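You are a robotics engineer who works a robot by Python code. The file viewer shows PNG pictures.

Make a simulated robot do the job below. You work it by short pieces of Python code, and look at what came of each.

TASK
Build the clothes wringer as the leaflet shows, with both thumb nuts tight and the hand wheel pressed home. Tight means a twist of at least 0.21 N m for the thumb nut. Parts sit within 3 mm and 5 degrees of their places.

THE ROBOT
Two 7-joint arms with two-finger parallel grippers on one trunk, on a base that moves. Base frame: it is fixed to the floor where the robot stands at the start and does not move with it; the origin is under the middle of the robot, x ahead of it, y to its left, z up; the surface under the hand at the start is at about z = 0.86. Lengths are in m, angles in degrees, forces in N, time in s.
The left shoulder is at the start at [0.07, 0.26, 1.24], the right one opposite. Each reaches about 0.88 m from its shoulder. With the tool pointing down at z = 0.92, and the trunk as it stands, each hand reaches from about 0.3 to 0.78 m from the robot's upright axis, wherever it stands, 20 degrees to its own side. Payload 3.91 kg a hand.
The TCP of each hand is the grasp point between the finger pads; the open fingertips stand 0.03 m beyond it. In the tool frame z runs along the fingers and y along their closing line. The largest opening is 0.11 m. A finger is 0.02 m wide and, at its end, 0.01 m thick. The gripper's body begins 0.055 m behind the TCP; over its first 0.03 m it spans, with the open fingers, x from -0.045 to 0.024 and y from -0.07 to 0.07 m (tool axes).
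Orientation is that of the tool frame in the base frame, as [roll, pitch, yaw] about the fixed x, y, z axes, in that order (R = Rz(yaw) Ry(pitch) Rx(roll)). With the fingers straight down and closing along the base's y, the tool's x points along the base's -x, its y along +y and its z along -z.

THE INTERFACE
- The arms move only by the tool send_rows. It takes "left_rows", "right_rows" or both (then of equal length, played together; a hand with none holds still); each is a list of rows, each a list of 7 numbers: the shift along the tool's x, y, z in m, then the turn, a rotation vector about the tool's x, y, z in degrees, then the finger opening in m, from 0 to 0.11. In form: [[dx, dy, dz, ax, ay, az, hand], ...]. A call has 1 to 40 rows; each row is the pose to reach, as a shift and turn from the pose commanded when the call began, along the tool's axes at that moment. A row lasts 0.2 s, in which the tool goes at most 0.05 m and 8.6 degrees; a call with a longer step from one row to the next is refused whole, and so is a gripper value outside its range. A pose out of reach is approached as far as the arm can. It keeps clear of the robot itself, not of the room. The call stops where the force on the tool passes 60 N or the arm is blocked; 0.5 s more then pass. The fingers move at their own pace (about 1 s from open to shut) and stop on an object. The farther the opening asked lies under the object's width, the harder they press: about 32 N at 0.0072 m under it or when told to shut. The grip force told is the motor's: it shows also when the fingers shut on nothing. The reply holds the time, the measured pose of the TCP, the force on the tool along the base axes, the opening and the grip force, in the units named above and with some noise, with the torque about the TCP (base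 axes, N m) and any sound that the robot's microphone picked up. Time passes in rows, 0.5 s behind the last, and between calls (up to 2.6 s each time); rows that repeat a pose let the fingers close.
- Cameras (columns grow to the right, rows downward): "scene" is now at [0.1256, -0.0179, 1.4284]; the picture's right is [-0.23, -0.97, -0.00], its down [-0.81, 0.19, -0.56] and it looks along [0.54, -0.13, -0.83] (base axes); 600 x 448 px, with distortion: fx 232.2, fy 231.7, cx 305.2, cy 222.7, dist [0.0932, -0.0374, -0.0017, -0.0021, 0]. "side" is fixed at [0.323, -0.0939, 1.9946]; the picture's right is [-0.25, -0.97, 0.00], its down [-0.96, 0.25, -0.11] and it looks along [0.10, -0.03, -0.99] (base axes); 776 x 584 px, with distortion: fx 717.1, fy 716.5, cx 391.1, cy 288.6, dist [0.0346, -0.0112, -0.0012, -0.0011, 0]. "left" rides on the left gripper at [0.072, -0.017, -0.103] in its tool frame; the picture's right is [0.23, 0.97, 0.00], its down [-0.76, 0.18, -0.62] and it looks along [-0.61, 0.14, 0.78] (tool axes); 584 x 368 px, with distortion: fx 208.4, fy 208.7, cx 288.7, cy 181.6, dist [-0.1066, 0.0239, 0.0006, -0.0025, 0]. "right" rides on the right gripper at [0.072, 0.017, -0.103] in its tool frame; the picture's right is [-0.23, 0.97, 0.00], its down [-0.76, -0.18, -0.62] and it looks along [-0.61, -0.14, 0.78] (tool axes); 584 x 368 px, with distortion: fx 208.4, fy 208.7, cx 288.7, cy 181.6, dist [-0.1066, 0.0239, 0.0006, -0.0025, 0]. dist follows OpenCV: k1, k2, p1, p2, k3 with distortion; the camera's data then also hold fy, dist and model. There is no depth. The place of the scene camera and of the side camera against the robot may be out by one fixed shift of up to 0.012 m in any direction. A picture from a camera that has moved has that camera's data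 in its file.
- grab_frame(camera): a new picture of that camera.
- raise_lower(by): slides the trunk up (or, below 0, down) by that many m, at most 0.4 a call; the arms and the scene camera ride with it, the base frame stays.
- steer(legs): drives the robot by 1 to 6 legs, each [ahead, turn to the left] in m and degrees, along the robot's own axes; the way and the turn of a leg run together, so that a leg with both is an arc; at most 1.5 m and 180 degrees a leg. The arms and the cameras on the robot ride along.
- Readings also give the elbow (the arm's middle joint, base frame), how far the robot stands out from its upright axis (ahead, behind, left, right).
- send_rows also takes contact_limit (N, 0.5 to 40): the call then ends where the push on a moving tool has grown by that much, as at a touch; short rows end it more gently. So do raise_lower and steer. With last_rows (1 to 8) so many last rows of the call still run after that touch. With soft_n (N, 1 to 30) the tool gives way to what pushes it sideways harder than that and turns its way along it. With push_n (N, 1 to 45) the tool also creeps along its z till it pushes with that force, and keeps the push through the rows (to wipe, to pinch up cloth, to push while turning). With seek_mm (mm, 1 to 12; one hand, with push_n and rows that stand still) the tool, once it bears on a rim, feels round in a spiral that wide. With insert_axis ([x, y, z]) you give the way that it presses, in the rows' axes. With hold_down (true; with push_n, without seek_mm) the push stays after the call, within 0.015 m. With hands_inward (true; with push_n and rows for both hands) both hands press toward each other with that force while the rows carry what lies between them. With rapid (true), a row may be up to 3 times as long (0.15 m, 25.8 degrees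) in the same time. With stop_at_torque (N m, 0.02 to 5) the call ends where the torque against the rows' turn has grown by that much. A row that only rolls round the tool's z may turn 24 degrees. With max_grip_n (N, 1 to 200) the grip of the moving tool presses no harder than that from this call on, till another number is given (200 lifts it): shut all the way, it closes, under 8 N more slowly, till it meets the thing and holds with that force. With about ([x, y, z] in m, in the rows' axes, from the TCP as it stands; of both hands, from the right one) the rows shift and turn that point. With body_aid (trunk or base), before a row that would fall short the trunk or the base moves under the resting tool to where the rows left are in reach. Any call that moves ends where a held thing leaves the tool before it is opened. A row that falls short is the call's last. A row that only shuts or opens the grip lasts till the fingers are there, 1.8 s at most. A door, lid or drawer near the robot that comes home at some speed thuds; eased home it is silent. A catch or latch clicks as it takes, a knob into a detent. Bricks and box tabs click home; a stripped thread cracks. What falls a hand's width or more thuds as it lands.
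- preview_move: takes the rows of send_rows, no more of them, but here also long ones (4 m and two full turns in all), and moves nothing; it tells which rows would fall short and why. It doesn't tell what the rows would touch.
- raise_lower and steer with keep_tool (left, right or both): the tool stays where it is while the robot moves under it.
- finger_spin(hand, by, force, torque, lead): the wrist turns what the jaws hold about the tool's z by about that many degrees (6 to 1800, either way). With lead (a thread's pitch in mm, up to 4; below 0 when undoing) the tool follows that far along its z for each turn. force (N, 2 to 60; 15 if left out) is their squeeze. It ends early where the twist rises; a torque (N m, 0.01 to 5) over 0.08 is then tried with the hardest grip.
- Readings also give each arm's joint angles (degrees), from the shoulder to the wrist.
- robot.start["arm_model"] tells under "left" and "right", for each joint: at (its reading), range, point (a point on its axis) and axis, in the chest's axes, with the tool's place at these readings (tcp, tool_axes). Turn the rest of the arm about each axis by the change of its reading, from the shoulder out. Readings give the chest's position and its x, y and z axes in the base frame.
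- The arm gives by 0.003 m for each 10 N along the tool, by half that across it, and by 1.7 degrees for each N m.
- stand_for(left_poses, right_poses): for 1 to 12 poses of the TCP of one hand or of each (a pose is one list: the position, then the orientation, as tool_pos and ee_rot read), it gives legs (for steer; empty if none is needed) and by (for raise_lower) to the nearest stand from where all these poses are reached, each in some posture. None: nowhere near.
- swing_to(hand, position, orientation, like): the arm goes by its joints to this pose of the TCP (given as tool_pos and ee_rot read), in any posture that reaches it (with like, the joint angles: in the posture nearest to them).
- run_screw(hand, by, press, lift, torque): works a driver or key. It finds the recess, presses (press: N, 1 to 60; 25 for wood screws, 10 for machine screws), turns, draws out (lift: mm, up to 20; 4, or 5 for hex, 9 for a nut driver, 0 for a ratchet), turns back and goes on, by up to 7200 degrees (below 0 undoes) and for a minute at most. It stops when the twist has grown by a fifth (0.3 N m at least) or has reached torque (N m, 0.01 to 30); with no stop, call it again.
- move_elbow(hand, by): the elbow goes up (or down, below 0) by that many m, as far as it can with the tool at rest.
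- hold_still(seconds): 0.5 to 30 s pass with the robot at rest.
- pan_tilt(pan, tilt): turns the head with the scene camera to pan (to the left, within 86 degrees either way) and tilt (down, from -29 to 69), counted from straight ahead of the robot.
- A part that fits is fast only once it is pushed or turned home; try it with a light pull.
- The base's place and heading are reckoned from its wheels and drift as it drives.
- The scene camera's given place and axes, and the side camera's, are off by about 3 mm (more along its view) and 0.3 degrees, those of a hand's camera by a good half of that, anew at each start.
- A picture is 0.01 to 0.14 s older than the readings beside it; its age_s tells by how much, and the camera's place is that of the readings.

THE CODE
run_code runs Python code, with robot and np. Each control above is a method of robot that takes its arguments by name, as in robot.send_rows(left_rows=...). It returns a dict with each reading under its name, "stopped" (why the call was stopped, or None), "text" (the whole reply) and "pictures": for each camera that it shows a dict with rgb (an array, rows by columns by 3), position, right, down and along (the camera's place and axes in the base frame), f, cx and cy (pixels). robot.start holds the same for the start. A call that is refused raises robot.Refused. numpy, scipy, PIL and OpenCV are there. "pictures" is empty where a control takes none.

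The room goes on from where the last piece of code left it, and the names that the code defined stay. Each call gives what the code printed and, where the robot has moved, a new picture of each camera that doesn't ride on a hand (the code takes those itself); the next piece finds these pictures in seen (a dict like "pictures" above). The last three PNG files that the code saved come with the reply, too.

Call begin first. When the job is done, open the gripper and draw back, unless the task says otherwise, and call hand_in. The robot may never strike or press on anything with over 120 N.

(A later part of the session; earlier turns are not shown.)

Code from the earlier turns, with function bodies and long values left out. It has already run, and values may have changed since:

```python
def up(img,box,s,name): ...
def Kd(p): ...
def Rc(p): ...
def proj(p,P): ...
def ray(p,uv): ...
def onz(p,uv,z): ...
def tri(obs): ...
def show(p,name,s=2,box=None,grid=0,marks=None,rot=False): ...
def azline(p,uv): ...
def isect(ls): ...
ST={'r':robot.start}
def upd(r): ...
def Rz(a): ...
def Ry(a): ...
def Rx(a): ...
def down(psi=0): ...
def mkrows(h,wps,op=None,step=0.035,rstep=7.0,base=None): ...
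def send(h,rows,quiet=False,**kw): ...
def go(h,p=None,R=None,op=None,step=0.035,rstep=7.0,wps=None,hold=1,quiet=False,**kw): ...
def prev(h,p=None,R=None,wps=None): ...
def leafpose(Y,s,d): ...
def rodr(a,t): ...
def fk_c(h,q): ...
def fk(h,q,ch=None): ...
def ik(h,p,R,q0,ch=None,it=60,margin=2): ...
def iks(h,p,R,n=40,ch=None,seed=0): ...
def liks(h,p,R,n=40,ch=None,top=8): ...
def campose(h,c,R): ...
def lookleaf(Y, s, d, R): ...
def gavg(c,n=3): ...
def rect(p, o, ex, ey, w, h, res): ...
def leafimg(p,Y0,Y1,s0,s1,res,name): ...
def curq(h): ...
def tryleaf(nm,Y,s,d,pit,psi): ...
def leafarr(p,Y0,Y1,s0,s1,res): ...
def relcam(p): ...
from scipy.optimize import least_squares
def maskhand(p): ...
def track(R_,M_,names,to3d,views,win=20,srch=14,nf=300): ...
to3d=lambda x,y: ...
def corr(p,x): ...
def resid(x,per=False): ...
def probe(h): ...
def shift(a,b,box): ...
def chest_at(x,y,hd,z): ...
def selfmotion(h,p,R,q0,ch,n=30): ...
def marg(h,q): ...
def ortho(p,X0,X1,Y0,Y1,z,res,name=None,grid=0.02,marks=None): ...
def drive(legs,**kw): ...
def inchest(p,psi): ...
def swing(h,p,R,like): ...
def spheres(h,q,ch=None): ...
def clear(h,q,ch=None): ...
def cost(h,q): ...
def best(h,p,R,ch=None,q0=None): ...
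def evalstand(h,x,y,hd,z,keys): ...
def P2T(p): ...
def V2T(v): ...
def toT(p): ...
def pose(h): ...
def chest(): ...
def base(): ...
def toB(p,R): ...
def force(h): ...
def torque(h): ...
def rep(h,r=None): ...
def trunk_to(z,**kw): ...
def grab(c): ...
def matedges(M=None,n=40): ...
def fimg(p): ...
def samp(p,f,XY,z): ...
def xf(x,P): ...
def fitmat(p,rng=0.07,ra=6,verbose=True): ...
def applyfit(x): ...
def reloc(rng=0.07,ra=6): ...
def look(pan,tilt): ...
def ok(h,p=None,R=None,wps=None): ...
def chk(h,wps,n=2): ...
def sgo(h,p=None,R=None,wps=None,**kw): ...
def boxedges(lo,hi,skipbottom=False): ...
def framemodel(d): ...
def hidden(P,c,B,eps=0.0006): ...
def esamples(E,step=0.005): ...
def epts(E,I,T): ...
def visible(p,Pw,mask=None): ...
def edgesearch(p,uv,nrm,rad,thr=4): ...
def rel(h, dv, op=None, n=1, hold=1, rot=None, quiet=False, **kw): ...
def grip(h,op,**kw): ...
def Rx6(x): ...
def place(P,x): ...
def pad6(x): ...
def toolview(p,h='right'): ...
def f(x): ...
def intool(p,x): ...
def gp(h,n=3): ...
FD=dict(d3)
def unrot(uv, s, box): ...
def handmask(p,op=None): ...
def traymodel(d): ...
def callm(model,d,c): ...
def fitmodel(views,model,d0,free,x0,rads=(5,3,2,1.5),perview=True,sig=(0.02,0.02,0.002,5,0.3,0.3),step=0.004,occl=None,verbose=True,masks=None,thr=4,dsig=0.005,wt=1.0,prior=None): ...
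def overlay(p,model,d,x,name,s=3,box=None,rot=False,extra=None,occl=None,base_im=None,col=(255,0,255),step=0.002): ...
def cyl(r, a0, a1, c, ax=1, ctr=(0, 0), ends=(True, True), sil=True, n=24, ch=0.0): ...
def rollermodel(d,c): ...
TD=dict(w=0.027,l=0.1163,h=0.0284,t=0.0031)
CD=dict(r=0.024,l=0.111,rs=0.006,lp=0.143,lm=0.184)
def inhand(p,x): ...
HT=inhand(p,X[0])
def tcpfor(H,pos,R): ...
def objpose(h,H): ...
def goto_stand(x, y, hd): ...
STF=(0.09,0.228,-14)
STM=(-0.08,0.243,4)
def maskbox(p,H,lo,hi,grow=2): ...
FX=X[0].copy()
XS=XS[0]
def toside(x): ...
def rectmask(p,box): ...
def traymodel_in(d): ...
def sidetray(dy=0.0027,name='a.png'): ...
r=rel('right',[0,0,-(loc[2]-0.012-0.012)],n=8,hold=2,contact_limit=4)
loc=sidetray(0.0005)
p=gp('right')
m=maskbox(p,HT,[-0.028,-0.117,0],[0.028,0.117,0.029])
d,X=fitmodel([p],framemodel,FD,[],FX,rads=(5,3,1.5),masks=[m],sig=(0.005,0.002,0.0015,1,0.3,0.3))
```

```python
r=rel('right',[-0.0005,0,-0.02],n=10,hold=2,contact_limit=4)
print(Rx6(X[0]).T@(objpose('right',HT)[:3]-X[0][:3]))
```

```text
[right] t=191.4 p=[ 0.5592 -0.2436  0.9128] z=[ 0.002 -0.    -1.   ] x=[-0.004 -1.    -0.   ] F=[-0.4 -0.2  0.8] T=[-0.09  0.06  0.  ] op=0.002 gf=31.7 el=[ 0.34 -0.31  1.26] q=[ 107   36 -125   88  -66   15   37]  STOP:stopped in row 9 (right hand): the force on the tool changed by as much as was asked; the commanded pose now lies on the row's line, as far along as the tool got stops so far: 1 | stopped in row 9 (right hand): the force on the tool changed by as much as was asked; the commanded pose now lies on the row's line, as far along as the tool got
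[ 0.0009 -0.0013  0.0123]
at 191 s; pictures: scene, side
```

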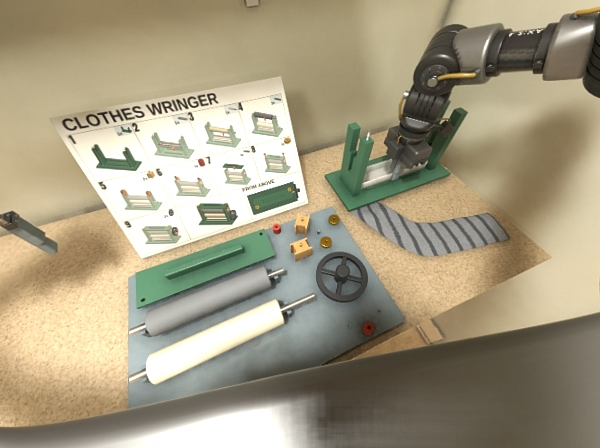

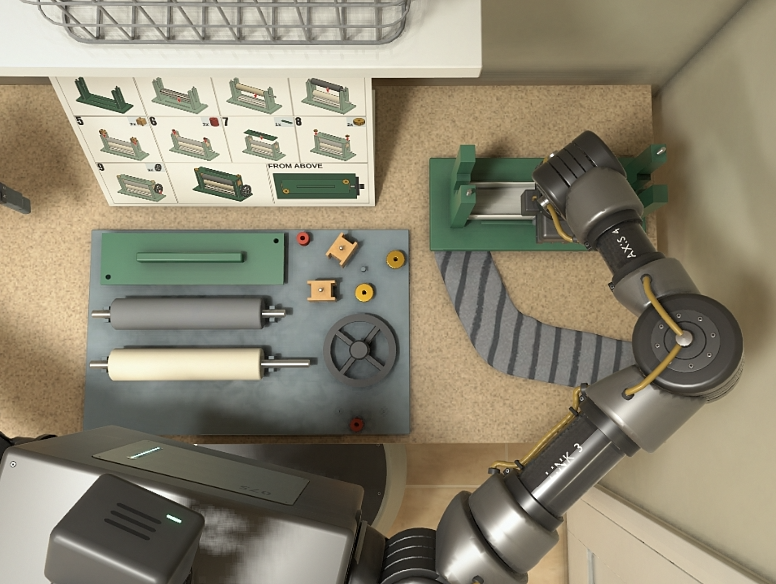

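```python
grip('right',0.018)
rel('right',[0,0,0.05],n=3,hold=0,contact_limit=5)
sgo('right',[0.575,-0.245,1.07],down(90),op=0.11)
sgo('right',[0.56,-0.24,1.10],down(170),hold=2)
p=gp('right')
TB=[([-0.027,-0.1165,0.012],[0.027,0.1165,0.0404])]
d,X=fitmodel([p],framemodel,FD,[],FX,rads=(5,3,1.5),occl=TB,sig=(0.005,0.005,0.0015,1,0.3,0.3))
xt=np.r_[place([0,0,0.012],X[0]),X[0][3:]]
d,X2=fitmodel([p],traymodel,TD,['l'],xt,rads=(2,1.5,1),sig=(0.003,0.003,0.0003,1,0.02,0.02))
print(Rx6(X[0]).T@(X2[0][:3]-X[0][:3]),X2[0][3]-X[0][3])
im=overlay(p,framemodel,FD,X[0],None,3.5,box=(90,0,490,235),occl=TB); overlay(p,traymodel,d,X2[0],'a.png',3.5,box=(90,0,490,235),base_im=im,rot=True,col=(255,0,0),step=0.005);
```

```text
[right] t=192.3 p=[ 0.5594 -0.2434  0.9128] z=[ 0.002 -0.    -1.   ] x=[-0.004 -1.    -0.   ] F=[ 1.2 -0.4  0.3] T=[-0.01 -0.04 -0.02] op=0.0182 gf=0.0 el=[ 0.34 -0.31  1.26] q=[ 107   36 -125   88  -66   15   37]   stops so far: 1
[right] t=194.7 p=[ 0.5589 -0.2419  0.9612] z=[ 0.002 -0.    -1.   ] x=[-0.004 -1.    -0.   ] F=[ 0.7  0.5 -0.4] T=[-0.    0.01 -0.01] op=0.0182 gf=0.1 el=[ 0.33 -0.31  1.29] q=[ 112   36 -124   88  -70   18   37]   stops so far: 1
[right] t=196.2 p=[ 0.5771 -0.2457  1.0685] z=[-0.003 -0.    -1.   ] x=[ 0.001 -1.     0.   ] F=[-0.2  0.4  0.3] T=[-0.01 -0.01  0.  ] op=0.11 gf=0.0 el=[ 0.33 -0.27  1.36] q=[ 124   30 -129   80  -76   32   30]   stops so far: 1
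[right] t=199.1 p=[ 0.5581 -0.2405  1.1016] z=[ 0.005 -0.001 -1.   ] x=[ 0.986 -0.169  0.005] F=[ 0.2 -1.  -0.5] T=[ 0.01 -0.03 -0.01] op=0.11 gf=0.1 el=[ 0.31 -0.26  1.4 ] q=[ 133   29 -137   86  -69   38  -46]   stops so far: 1
{} n [546] mad 0.16 [[ 0.5846 -0.2413  0.8597 -0.0601  0.2089  0.2497]]
{'l': 115.3} n [235] mad 0.31 [[ 0.5856 -0.2418  0.872   0.1217  0.2088  0.2504]]
[ 0.001  -0.0004  0.0122] 0.1818153446731648
at 199 s; pictures: scene, side, a.png
```

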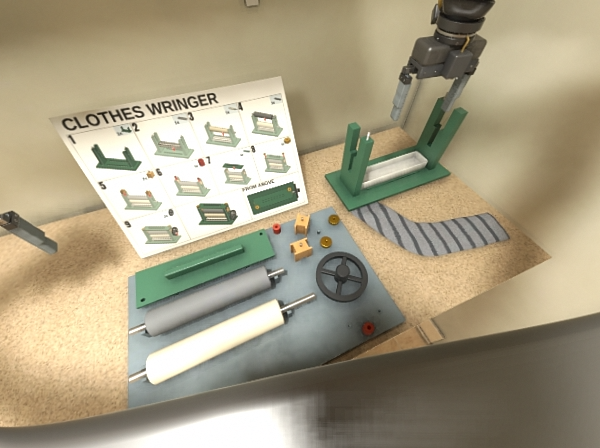

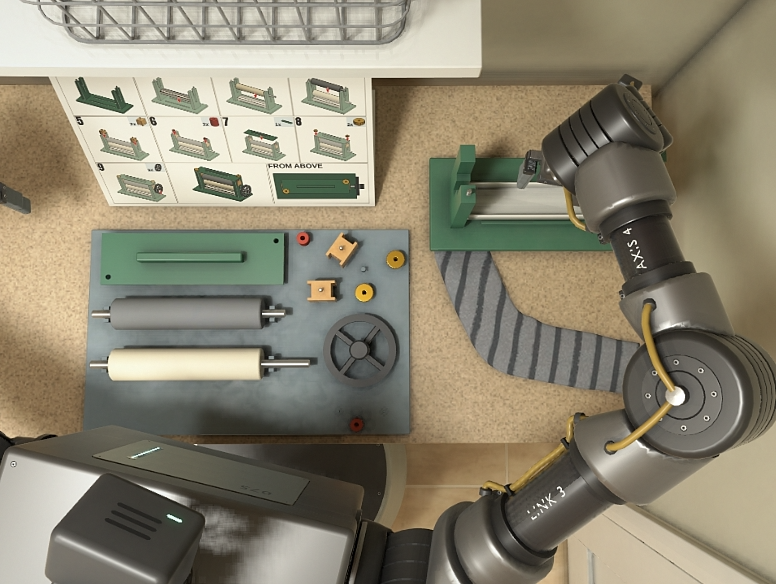

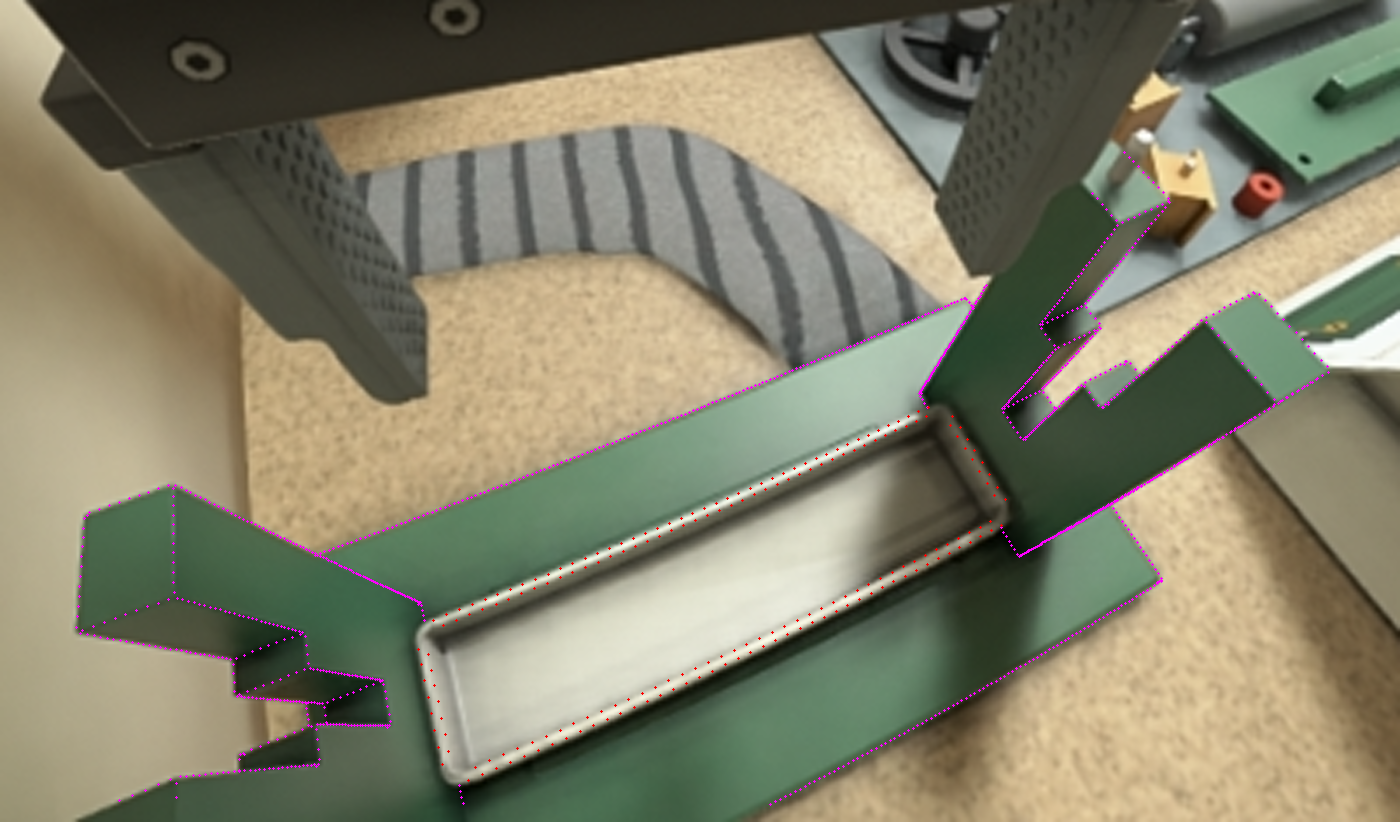

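```python
def rep(h,r=None):
    r=ST['r'] if r is None else r
    p,R=pose(h)
    extra=[l for l in r['text'].split('\n') if not l.startswith(('time_s','left_','right_','trunk travel','robot x','stands out','chest ','head pan','stops so far','stopped')) and 'joints allow a turn' not in l]
    c=clear(h,curq(h)); cm={k:v for k,v in c.items() if v<0.05}
    print(f"[{h[0]}] p={p} z={np.round(R[:,2],3)} x={np.round(R[:,0],3)} F={np.round(force(h),1)} T={np.round(torque(h),2)} op={r[h+'_opening']} gf={r[h+'_gripper_force']} el={np.round(P2T(r[h+'_elbow']),2)} q={np.round(r[h+'_joint angles']).astype(int)} {cm if cm else ''}", ('STOP:'+str(r['stopped'])[:110]) if r['stopped'] else '', ' | '.join(extra))
def toM():
    goto_stand(*STM); look(0,55); reloc(0.028,3)
def toF():
    goto_stand(*STF); look(-10,55); reloc(0.028,3)
sgo('right',[0.50,-0.19,1.10],down(110)); sgo('right',[0.45,-0.04,1.06],down(90))
toM()
RV=[]
sgo('right',[0.36,0.20,1.02],down(90),hold=2); RV.append(gp('right'))
sgo('right',[0.36,0.22,1.0],down(170),hold=2); RV.append(gp('right'))
sgo('right',[0.36,0.38,1.0],down(190),hold=2); RV.append(gp('right'))
for i,n in enumerate('abc'): show(RV[i],n+'.png',2.5,(60,0,540,240),rot=True)
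```

```text
[r] p=[ 0.5011 -0.1904  1.1008] z=[-0.005 -0.002 -1.   ] x=[ 0.338 -0.941  0.   ] F=[-0.2 -0.9 -0.1] T=[0.   0.   0.01] op=0.11 gf=0.1 el=[ 0.28 -0.29  1.39] q=[ 134   35 -126  105  -74   32   29]   
[r] p=[ 0.4512 -0.0375  1.0623] z=[ 0.002  0.007 -1.   ] x=[ 0.001 -1.    -0.007] F=[-0.5 -0.4  0.4] T=[-0.02  0.04  0.04] op=0.11 gf=0.0 el=[ 0.33 -0.24  1.4 ] q=[ 129   26 -113  126  -65   26   85]   
legs [[-0.163 17.832]]
base [-0.0801  0.2408  3.8678] None []
mat fit [-0. -0.] 0.0 n [40, 10, 21, 39] res [0.6, 1.2, 2.8, -0.4]
base now [-0.0759  0.236   3.8678]
[r] p=[0.3584 0.202  1.0189] z=[-0.002 -0.    -1.   ] x=[ 0.006 -1.    -0.   ] F=[-0.  -0.2 -1.1] T=[ 0.    0.   -0.03] op=0.11 gf=0.0 el=[ 0.34 -0.03  1.37] q=[ 121   10 -110  117  -63   21  111]   
[r] p=[0.3616 0.2167 0.9994] z=[-0.001 -0.003 -1.   ] x=[ 0.984 -0.179  0.   ] F=[-0.2  0.3  0.4] T=[0. 0. 0.] op=0.11 gf=0.1 el=[ 0.34 -0.    1.37] q=[ 122    5 -116  115  -57   20   33]   
[r] p=[0.3584 0.3828 1.0016] z=[ 0.001  0.004 -1.   ] x=[0.984 0.177 0.002] F=[-0.   0.4  0.3] T=[ 0.   -0.01  0.  ] op=0.11 gf=0.1 el=[0.31 0.15 1.35] q=[ 121  -18 -114   88  -56   31   13]
at 214 s; pictures: scene, side, a.png, b.png, c.png
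```

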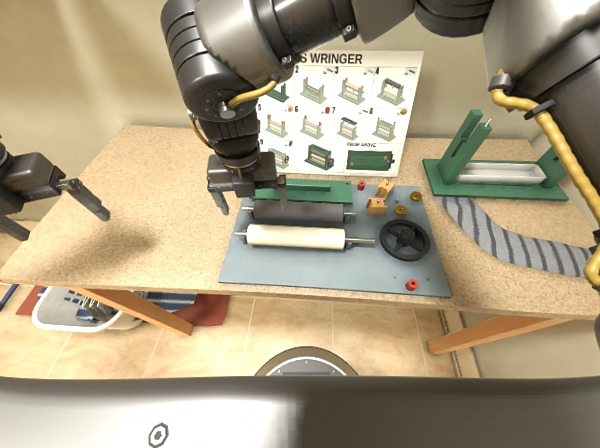

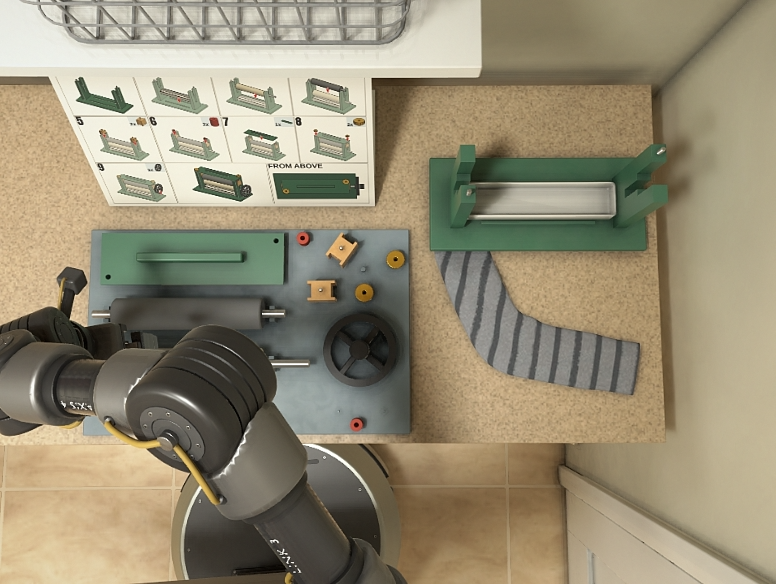

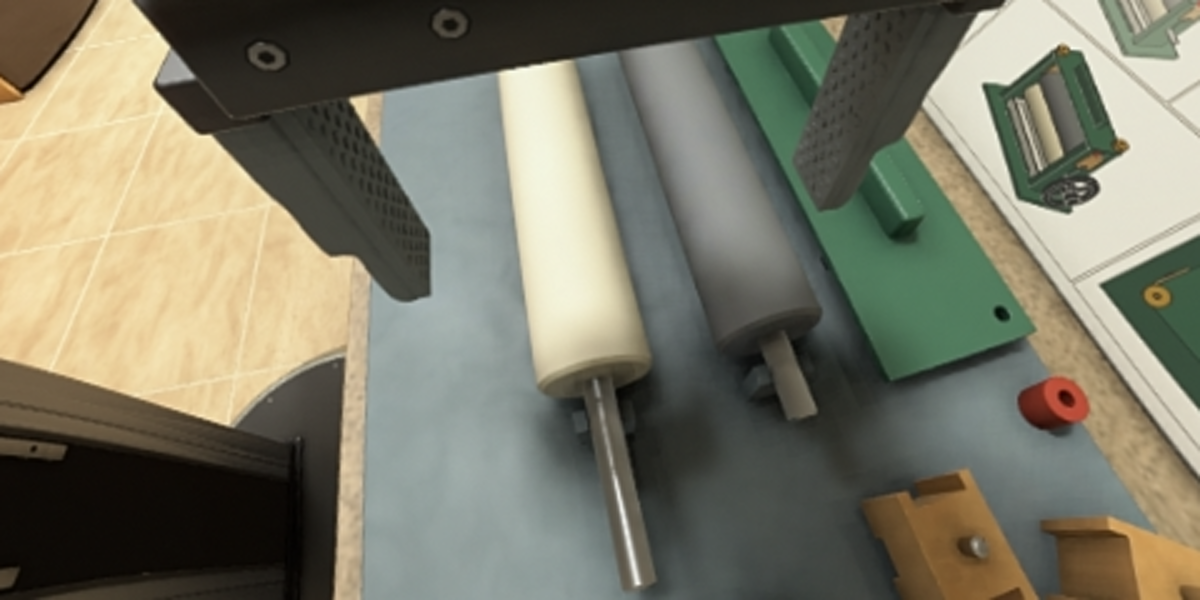

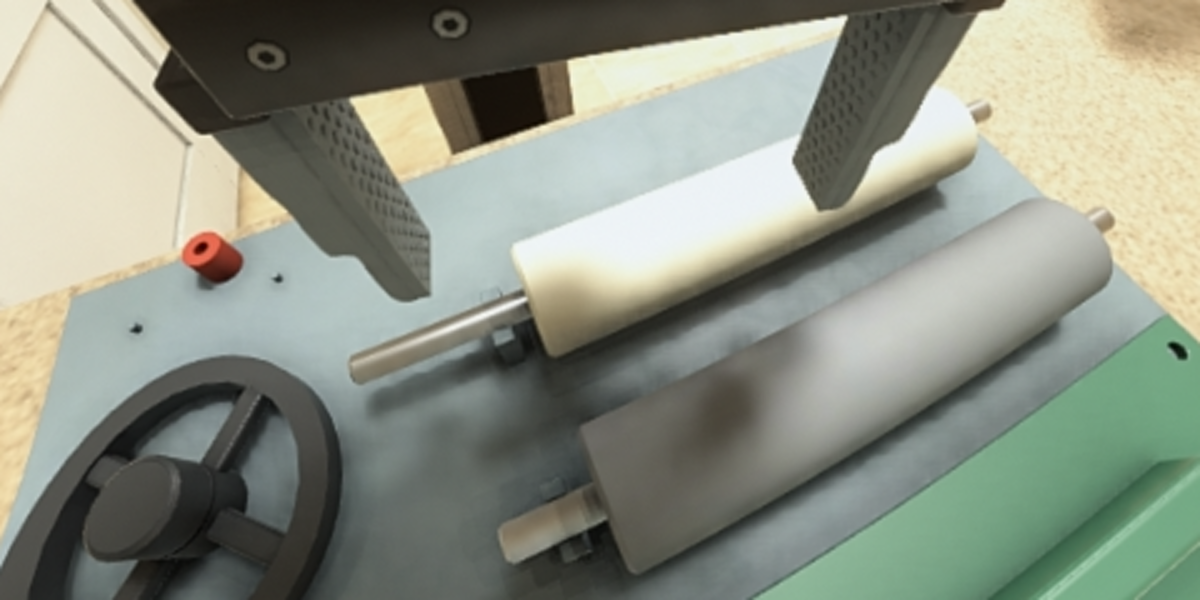

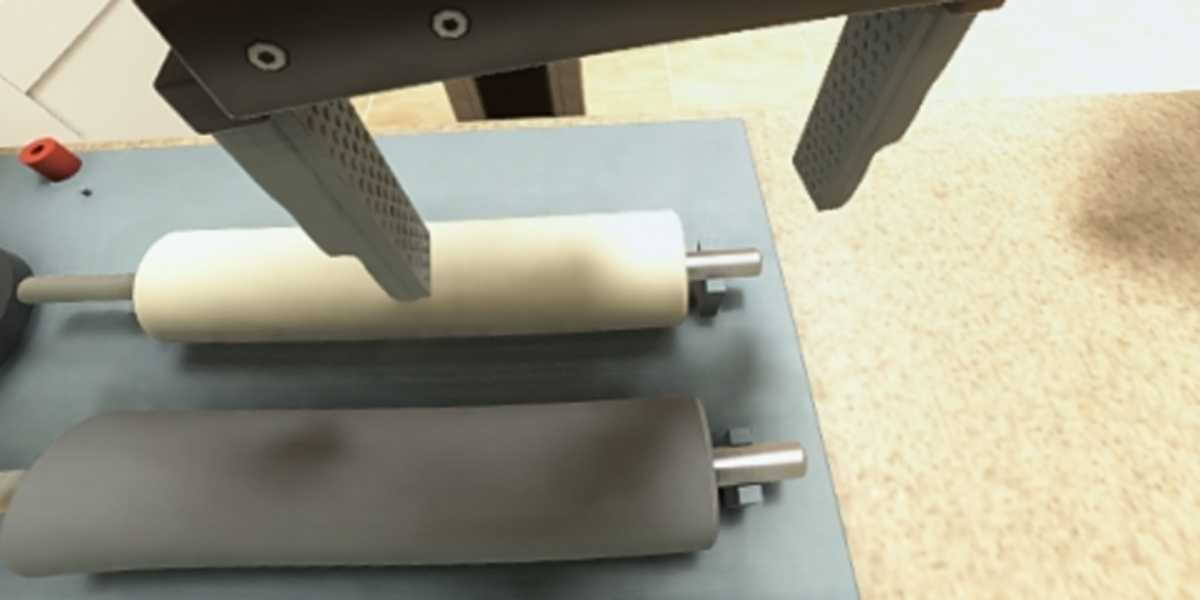

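```python
_ls=least_squares
def least_squares(fun,x0,**kw):
    x0=np.array(x0,float)
    if np.abs(x0).max()<1e-9: x0=np.zeros_like(x0)
    return _ls(fun,x0,**kw)
d,XC=fitmodel(RV,rollermodel,CD,['r','l','lp','lm','rs'],[0.342,0.297,0.9,0],rads=(6,4),perview=False,sig=(0.01,0.01,0.002,1,0.1,0.01))
CD,XC=fitmodel(RV,rollermodel,d,['r','l','lp','lm','rs'],XC[0],rads=(3,2,1.5),sig=(0.0015,0.0015,0.001,.3,0.2,0.01))
GD=dict(CD); GD['lm']=GD['lp']
d,XG=fitmodel(RV,rollermodel,GD,[],XC[0]+[0.078,0,0,0,0,0],rads=(6,4),perview=False,sig=(0.01,0.01,0.002,1,0.1,0.01))
GD,XG=fitmodel(RV,rollermodel,d,['r','l','lp','lm','rs'],XG[0],rads=(3,2,1.5),sig=(0.0015,0.0015,0.001,.3,0.2,0.01))
for i,n in ((1,'a'),(2,'b')):
    bx=(90,0,540,180); im=overlay(RV[i],rollermodel,CD,XC[i],None,3.2,box=bx); overlay(RV[i],rollermodel,GD,XG[i],n+'.png',3.2,box=bx,base_im=im,rot=True)
```

```text
{'r': 24.0, 'l': 111.2, 'lp': 145.0, 'lm': 183.7, 'rs': 5.9} n [132, 149, 158] mad 0.24 [[ 0.3401  0.2952  0.8976  0.7449  0.0081 -0.    ]]
{'r': 24.1, 'l': 110.8, 'lp': 145.5, 'lm': 183.2, 'rs': 6.0} n [137, 150, 157] mad 0.14 
[[ 0.3401  0.2954  0.8964  0.7263  0.0357 -0.    ]
 [ 0.3404  0.2933  0.8981  0.756   0.0118 -0.    ]
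 [ 0.34    0.2957  0.8979  0.7666  0.0073 -0.    ]]
{} n [128, 152, 153] mad 0.27 [[ 0.4167  0.296   0.8972  0.6362  0.0249 -0.    ]]
{'r': 24.2, 'l': 110.6, 'lp': 145.5, 'lm': 146.3, 'rs': 6.0} n [124, 131, 149] mad 0.12 
[[ 0.4165  0.2974  0.8969  0.8044 -0.0321 -0.    ]
 [ 0.4167  0.2952  0.8975  0.6891  0.0377 -0.    ]
 [ 0.4166  0.2965  0.8975  0.5995  0.03   -0.    ]]
at 214 s; pictures: a.png, b.png
```

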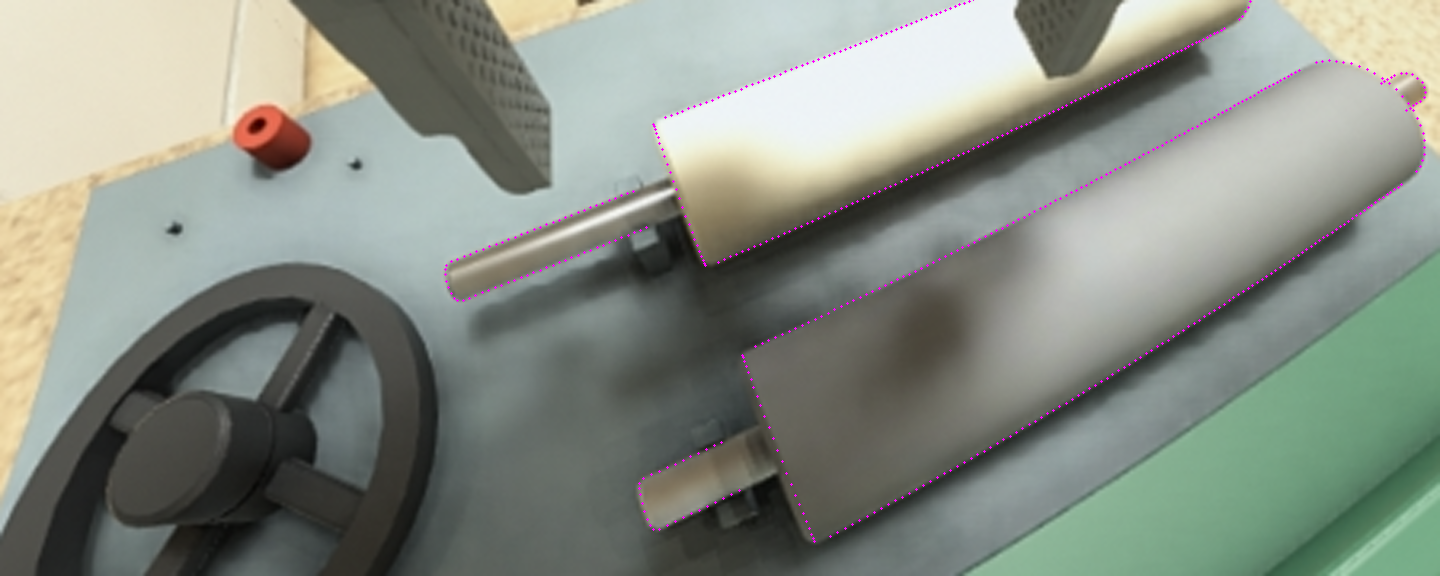

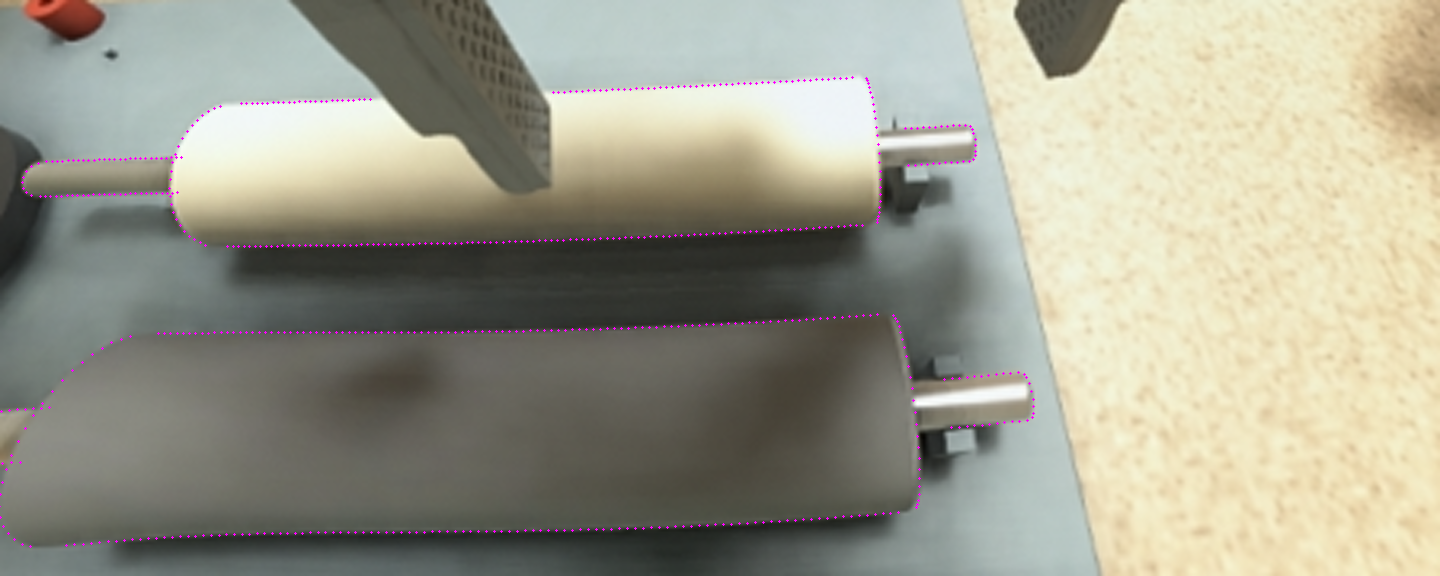

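```python
XCm=XC.mean(0); XGm=XG.mean(0); XCm[4:]=0; XGm[4:]=0
def pickroller(XR,D,off):
    g=place([0,off,0],XR)
    sgo('right',[g[0],g[1]-0.07,1.0],down(90+XR[3]),op=0.068,hold=2)
    p=gp('right'); d,X=fitmodel([p],rollermodel,D,[],XR,rads=(4,2,1.5),sig=(0.003,0.003,0.001,.5,0.1,0.01)); XR=X[0].copy(); XR[4:]=0
    overlay(p,rollermodel,D,XR,'a.png',3,rot=True)
    g=place([0,off,0],XR)
    sgo('right',[g[0],g[1],0.96],down(90+XR[3]),hold=2)
    p=gp('right'); d,X=fitmodel([p],rollermodel,D,[],XR,rads=(4,2,1.5),sig=(0.003,0.0005,0.001,.5,0.1,0.01)); XR=X[0].copy(); XR[4:]=0
    g=place([0,off,0],XR)
    r=go('right',[g[0],g[1],XR[2]+0.014],down(90+XR[3]),contact_limit=6,hold=2)
    assert not r['stopped']
    grip('right',0.0); pg=pose('right'); print('roller centre from TCP',XR[:3]-pg[0])
    H=(pg[1].T@(XR[:3]-pg[0]),pg[1].T@Rx6(XR))
    rel('right',[0,0,0.03],n=6,hold=4)
    return H
HC=pickroller(XCm,CD,-0.004)
p=gp('right'); x0=objpose('right',HC)
d,X=fitmodel([p],rollermodel,CD,[],x0,rads=(4,2,1.5),sig=(0.002,0.0002,0.002,1,2,0.01)); print(x0); overlay(p,rollermodel,CD,X[0],'b.png',3,rot=True);
```

```text
[r] p=[0.3412 0.2194 0.9996] z=[-0.002 -0.002 -1.   ] x=[ 0.01  -1.     0.002] F=[-0.2  0.9 -1.2] T=[0.   0.02 0.01] op=0.0678 gf=0.1 el=[ 0.36 -0.01  1.34] q=[ 116    7 -105  118  -68   17  114]   
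{} n [125] mad 0.22 [[ 0.3399  0.2941  0.8969  0.7128  0.0062 -0.    ]]
[r] p=[0.34   0.2881 0.9596] z=[-0. -0. -1.] x=[ 0.013 -1.     0.   ] F=[ 0.9 -0.7 -0.2] T=[-0.01 -0.01 -0.02] op=0.0678 gf=0.1 el=[0.36 0.07 1.3 ] q=[ 110   -4 -106  107  -68   14  114]   
{} n [90] mad 0.18 [[ 0.3405  0.2941  0.8981  0.729  -0.0164  0.    ]]
[r] p=[0.34   0.2901 0.9122] z=[-0. -0. -1.] x=[ 0.013 -1.     0.   ] F=[-0.4  0.9 -0.1] T=[ 0.01  0.01 -0.01] op=0.0678 gf=0.1 el=[0.37 0.07 1.27] q=[ 106   -5 -110  106  -65    9  114]   
[r] p=[0.3399 0.2904 0.912 ] z=[-0. -0. -1.] x=[ 0.013 -1.     0.   ] F=[ 0.2 -0.4 -0.3] T=[0.02 0.03 0.03] op=0.0467 gf=32.0 el=[0.37 0.07 1.27] q=[ 105   -5 -110  106  -65    9  114]   
roller centre from TCP [ 0.0006  0.0036 -0.0139]
[r] p=[0.34   0.2916 0.9412] z=[ 0.    -0.002 -1.   ] x=[ 0.013 -1.     0.002] F=[ 0.1 -0.2 -8. ] T=[-0.02  0.01  0.01] op=0.0467 gf=32.3 el=[0.37 0.07 1.29] q=[ 108   -5 -108  106  -67   12  114]   
{} n [43] mad 0.09 [[ 0.3399  0.2952  0.9278  0.6593 -0.5311 -0.0001]]
[ 0.3407  0.2952  0.9273  0.729  -0.1    -0.0001]
at 225 s; pictures: scene, side, a.png, b.png
```

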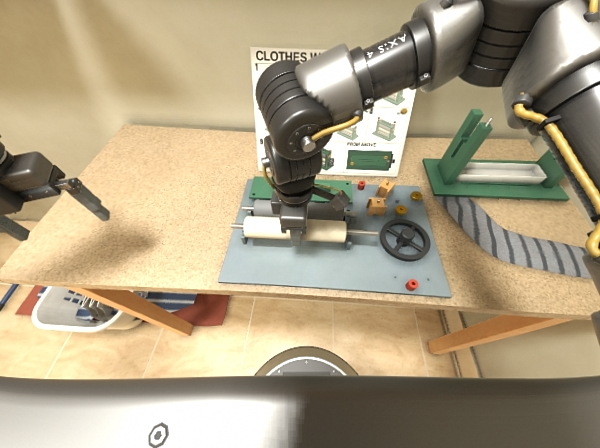

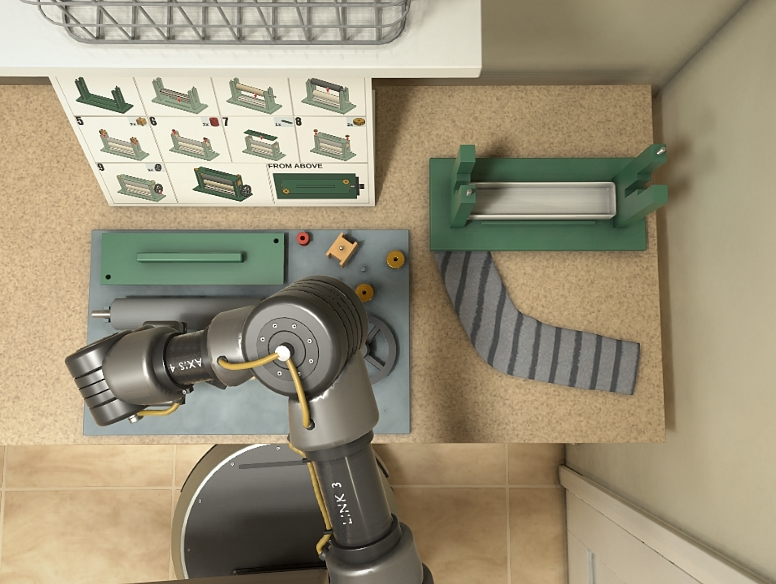

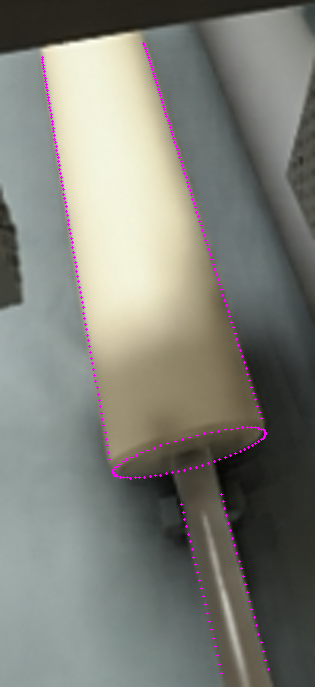

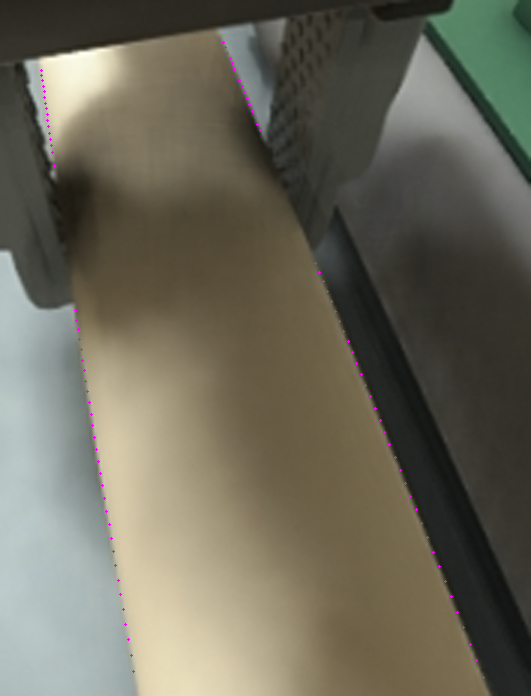

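```python
HC=inhand(p,X[0]); print(HC)
sgo('right',wps=[([0.34,0.28,1.04],None),([0.33,0.10,1.04],down(105))],step=0.03)
toF()
sgo('right',wps=[([0.46,-0.10,1.10],down(90)),([0.50,-0.245,1.105],down(90))],step=0.03,hold=2)
def rollmask(p,H,D):
    m=maskbox(p,H,[-0.019,-0.113,-0.019],[0.019,0.113,0.019],3)
    m=np.minimum(m,maskbox(p,H,[-0.025,-0.113,-0.006],[0.025,0.113,0.006],2)); m=np.minimum(m,maskbox(p,H,[-0.006,-0.113,-0.025],[0.006,0.113,0.025],2))
    return np.minimum(m,maskbox(p,H,[-0.007,-D['lm'],-0.007],[0.007,D['lp'],0.007]))
OCC=list(TB)
def seeframe(m=None,rads=(6,4,2,1.5),sig=(0.005,0.005,0.0015,1,0.3,0.3),name='a.png',p=None,box=(60,0,500,240)):
    global FX
    p=gp('right') if p is None else p
    d,X=fitmodel([p],framemodel,FD,[],FX,rads=rads,masks=None if m is None else [m(p)],occl=OCC,sig=sig)
    FX=X[0].copy(); FXr=FX.copy(); FX[4:]=0
    if name: overlay(p,framemodel,FD,FXr,name,3,rot=True,box=box,occl=OCC)
    return p,FXr
FX=np.array([0.587,-0.243,0.861,0,0,0])
p,fx=seeframe(lambda p:rollmask(p,HC,CD),rads=(9,6,3,1.5),sig=(0.01,0.01,0.0015,1.5,.3,.3))
```

```text
(array([-0.0036,  0.    ,  0.0134]), array([[ 0.0019, -1.    , -0.0075],
       [-1.    , -0.0019, -0.    ],
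       [ 0.    ,  0.0075, -1.    ]]))
[r] p=[0.329  0.1013 1.0404] z=[ 0.003  0.003 -1.   ] x=[ 0.262 -0.965 -0.002] F=[ 0.3  0.2 -6.9] T=[-0.02 -0.    0.03] op=0.0467 gf=31.8 el=[ 0.33 -0.14  1.36] q=[ 122   27 -104  133  -71   21   96]   
legs [[  0.166 -17.868]]
base [  0.0899   0.2289 -14.4322] None []
mat fit [ 8.  -9.4] 0.09 n [0, 24, 27, 29] res [None, 0.0, 0.8, 0.8]
base now [  0.0843   0.2329 -14.5195]
[r] p=[ 0.4987 -0.244   1.105 ] z=[-0.002  0.002 -1.   ] x=[ 0.003 -1.    -0.002] F=[ 0.1 -0.7 -7.4] T=[ 0.   -0.01 -0.03] op=0.0467 gf=31.2 el=[ 0.26 -0.3   1.4 ] q=[ 137   37 -132   99  -74   33   39]   
{} n [142] mad 0.11 [[ 0.5847 -0.2423  0.8598 -0.2766  0.002   0.1848]]
at 234 s; pictures: scene, side, a.png
```

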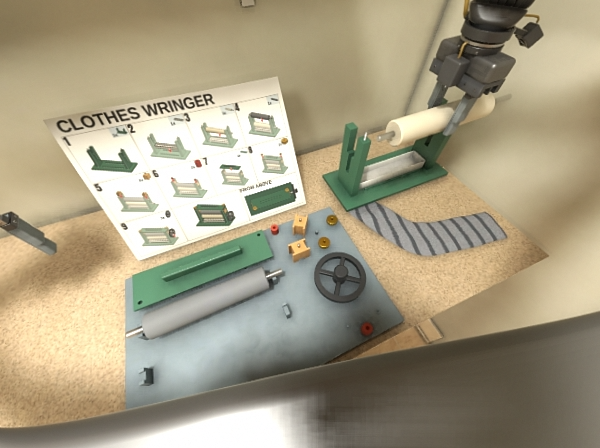

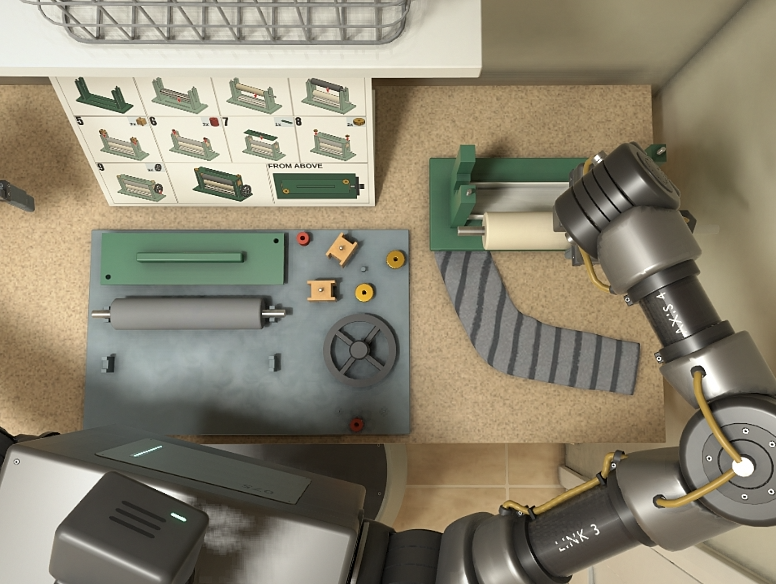

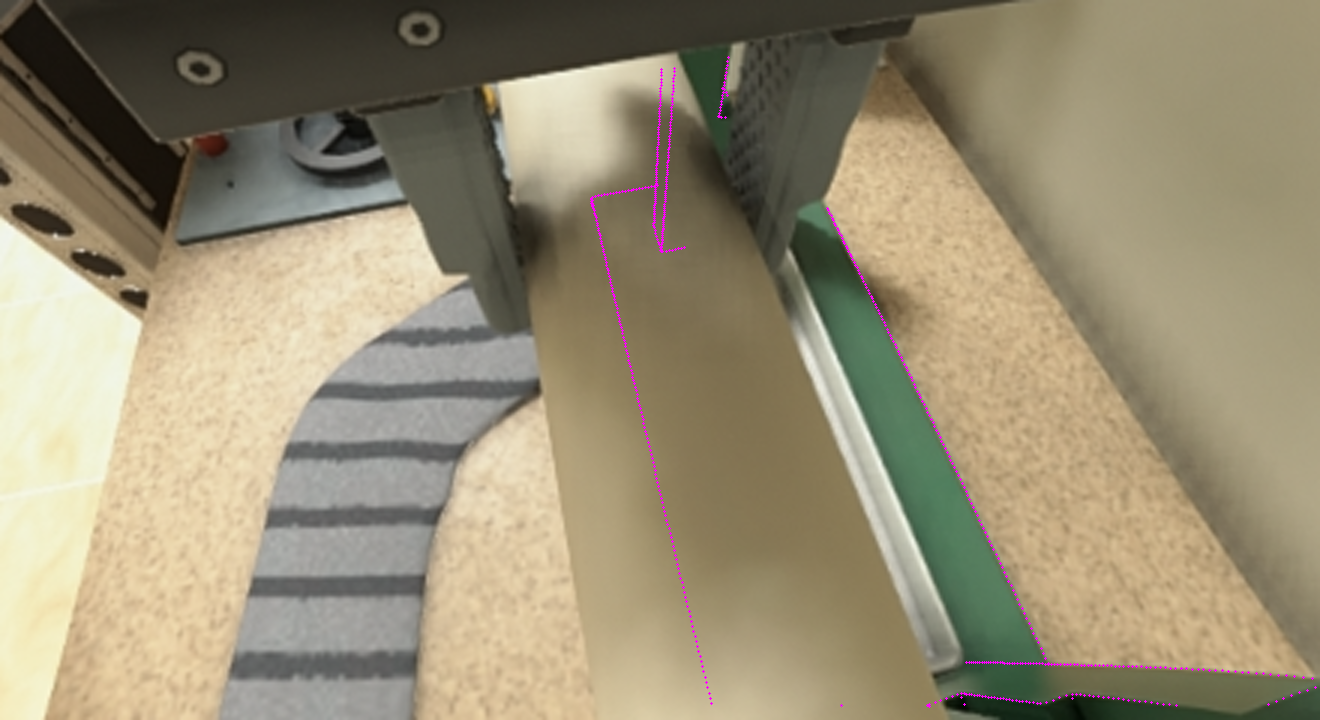

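```python
def infr(x): return np.r_[Rx6(FX).T@(np.array(x[:3])-FX[:3]),x[3]-FX[3],x[4],x[5]]
def toframe(H,loc,yaw=0,**kw):
    p,R=tcpfor(H,place(loc,FX),Rz(FX[3]+yaw)); return go('right',p,R,**kw)
def sideroller(H,D,name='b.png'):
    S=gavg('side',4); xo=objpose('right',H); xs=toside(xo)
    d,X=fitmodel([S],rollermodel,D,[],xs,rads=(3,2,1.5),masks=[rectmask(S,(440,120,535,270))],sig=(0.004,0.004,0.0003,.3,0.1,0.01),verbose=False,step=0.002)
    loc=Rx6(XS).T@(X[0][:3]-XS[:3]); print('side cam',loc,'yaw',round(X[0][3]-XS[3],2),' robot',infr(xo))
    overlay(S,rollermodel,D,X[0],name,8,box=(435,135,560,230),step=0.004); return loc
toframe(HC,[0,0,0.232],hold=2,step=0.025)
loc=sideroller(HC,CD)
r=toframe(HC,[0,0,0.155],contact_limit=5,hold=2)
p,fx=seeframe(lambda p:rollmask(p,HC,CD),sig=(0.005,0.002,0.0015,1,.3,.3)); loc=sideroller(HC,CD)
```

```text
[r] p=[ 0.5862 -0.2469  1.1071] z=[ 0.005  0.007 -1.   ] x=[-0.006 -1.    -0.007] F=[-0.1  0.8 -6.7] T=[-0.02  0.    0.01] op=0.0467 gf=31.9 el=[ 0.33 -0.25  1.39] q=[ 129   25 -136   75  -73   41   28]   
side cam [0.0025 0.0012 0.2339] yaw -0.13  robot [ 0.0016 -0.0009  0.2339 -0.1537 -0.0305 -0.2991]
[r] p=[ 0.5833 -0.2458  1.0283] z=[-0.005  0.007 -1.   ] x=[-0.007 -1.    -0.007] F=[-0.2 -0.  -7.5] T=[-0.07  0.   -0.03] op=0.0467 gf=32.0 el=[ 0.34 -0.28  1.34] q=[ 120   29 -131   80  -70   31   33]   
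{} n [40] mad 0.17 [[ 0.5834 -0.2423  0.8598 -0.285  -0.0002  0.0004]]
side cam [-0.0008  0.0019  0.1551] yaw -0.25  robot [-0.0002  0.0002  0.1551 -0.2408 -0.0317  0.3009]
at 240 s; pictures: scene, side, a.png, b.png
```

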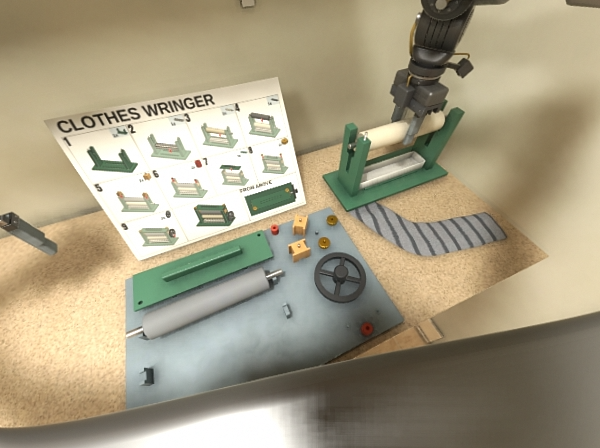

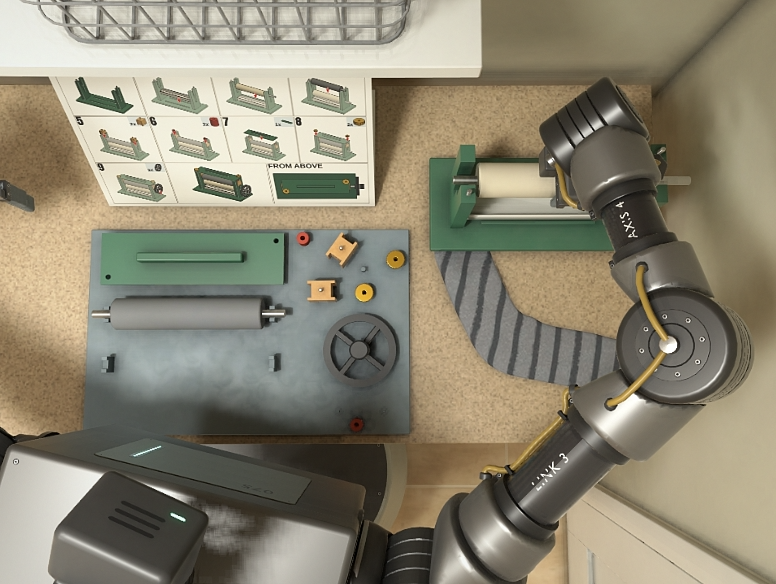

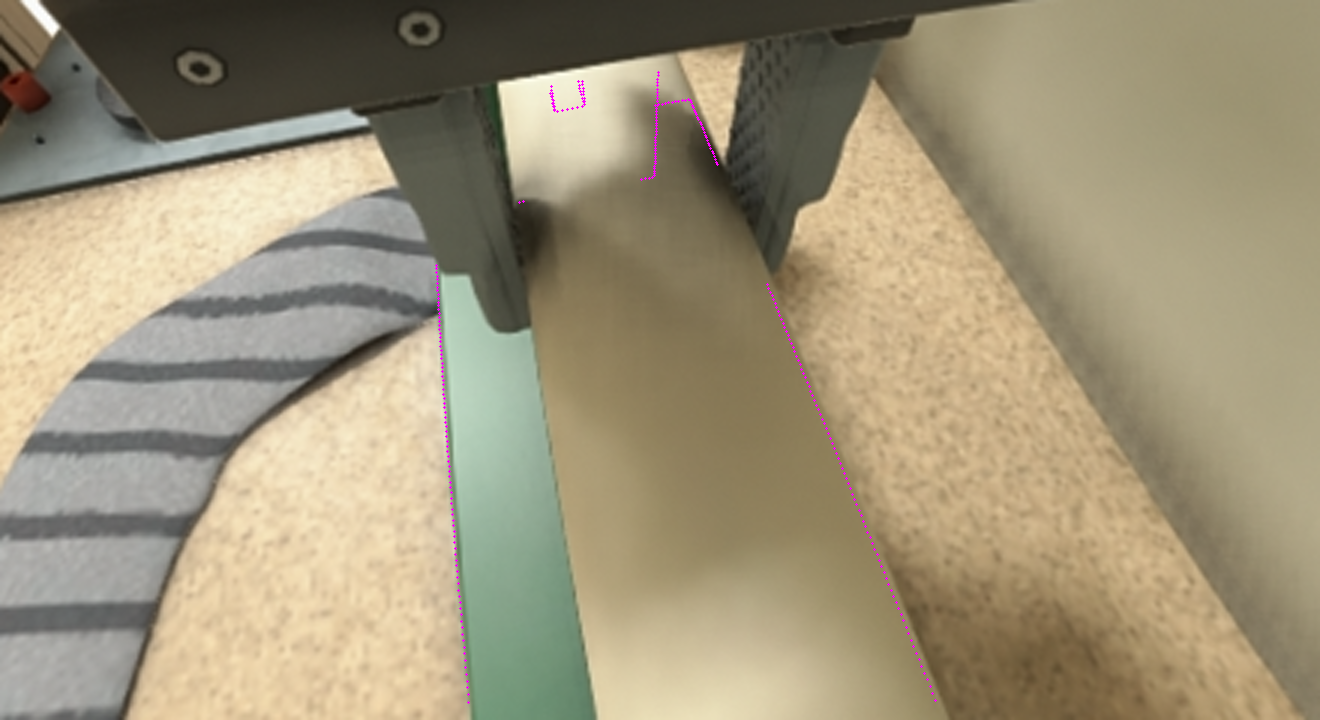

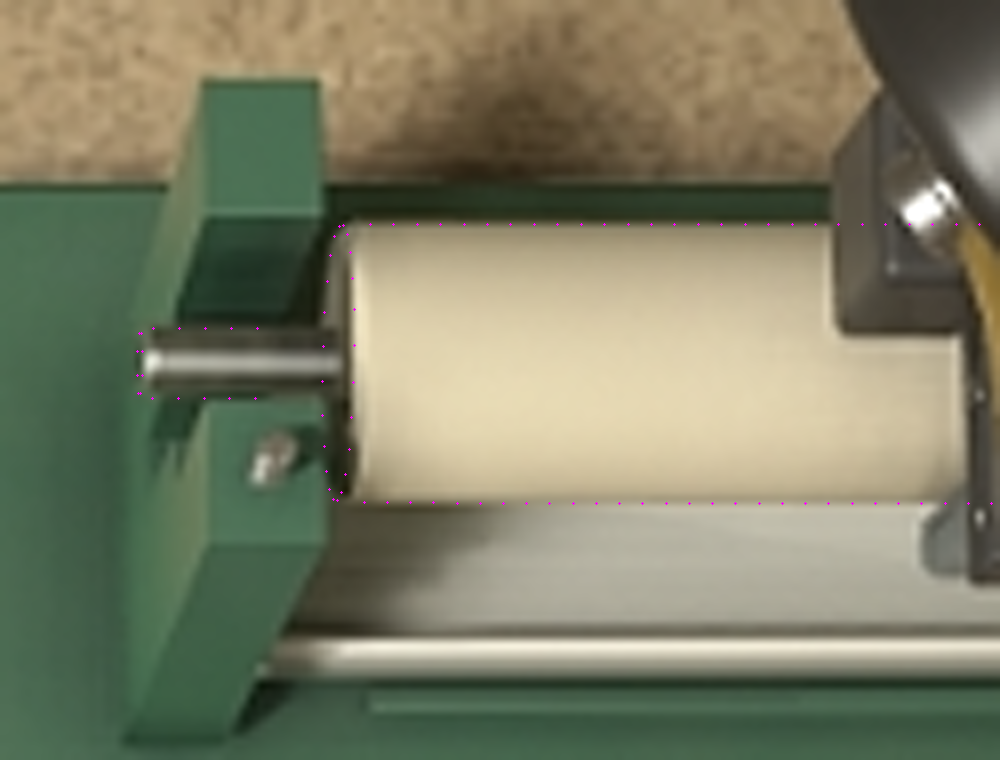

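```python
rel('right',[0.0004,-0.001,-0.015],rot=[0,0,0.24],n=2,hold=2,contact_limit=6)
r=rel('right',[0,0,-0.07],n=14,hold=2,contact_limit=6)
print(infr(objpose('right',HC)))
```

```text
[r] p=[ 0.5837 -0.2467  1.0143] z=[-0.005  0.009 -1.   ] x=[ 0.001 -1.    -0.009] F=[ 0.2  0.7 -7.8] T=[-0.03 -0.02  0.03] op=0.0467 gf=31.9 el=[ 0.34 -0.28  1.33] q=[ 119   29 -131   80  -69   29   33]   
[r] p=[ 0.5831 -0.2472  0.9536] z=[-0.003  0.002 -1.   ] x=[ 0.001 -1.    -0.002] F=[ 0.3 -0.2 -5.7] T=[-0.    0.01 -0.25] op=0.0467 gf=32.0 el=[ 0.35 -0.29  1.28] q=[ 111   31 -127   80  -68   22   33]  STOP:stopped in row 14 (right hand): the force on the tool changed by as much as was asked; the commanded pose now  
[-0.0003 -0.0013  0.0804  0.2584 -0.3315  0.2003]
at 245 s; pictures: scene, side
```

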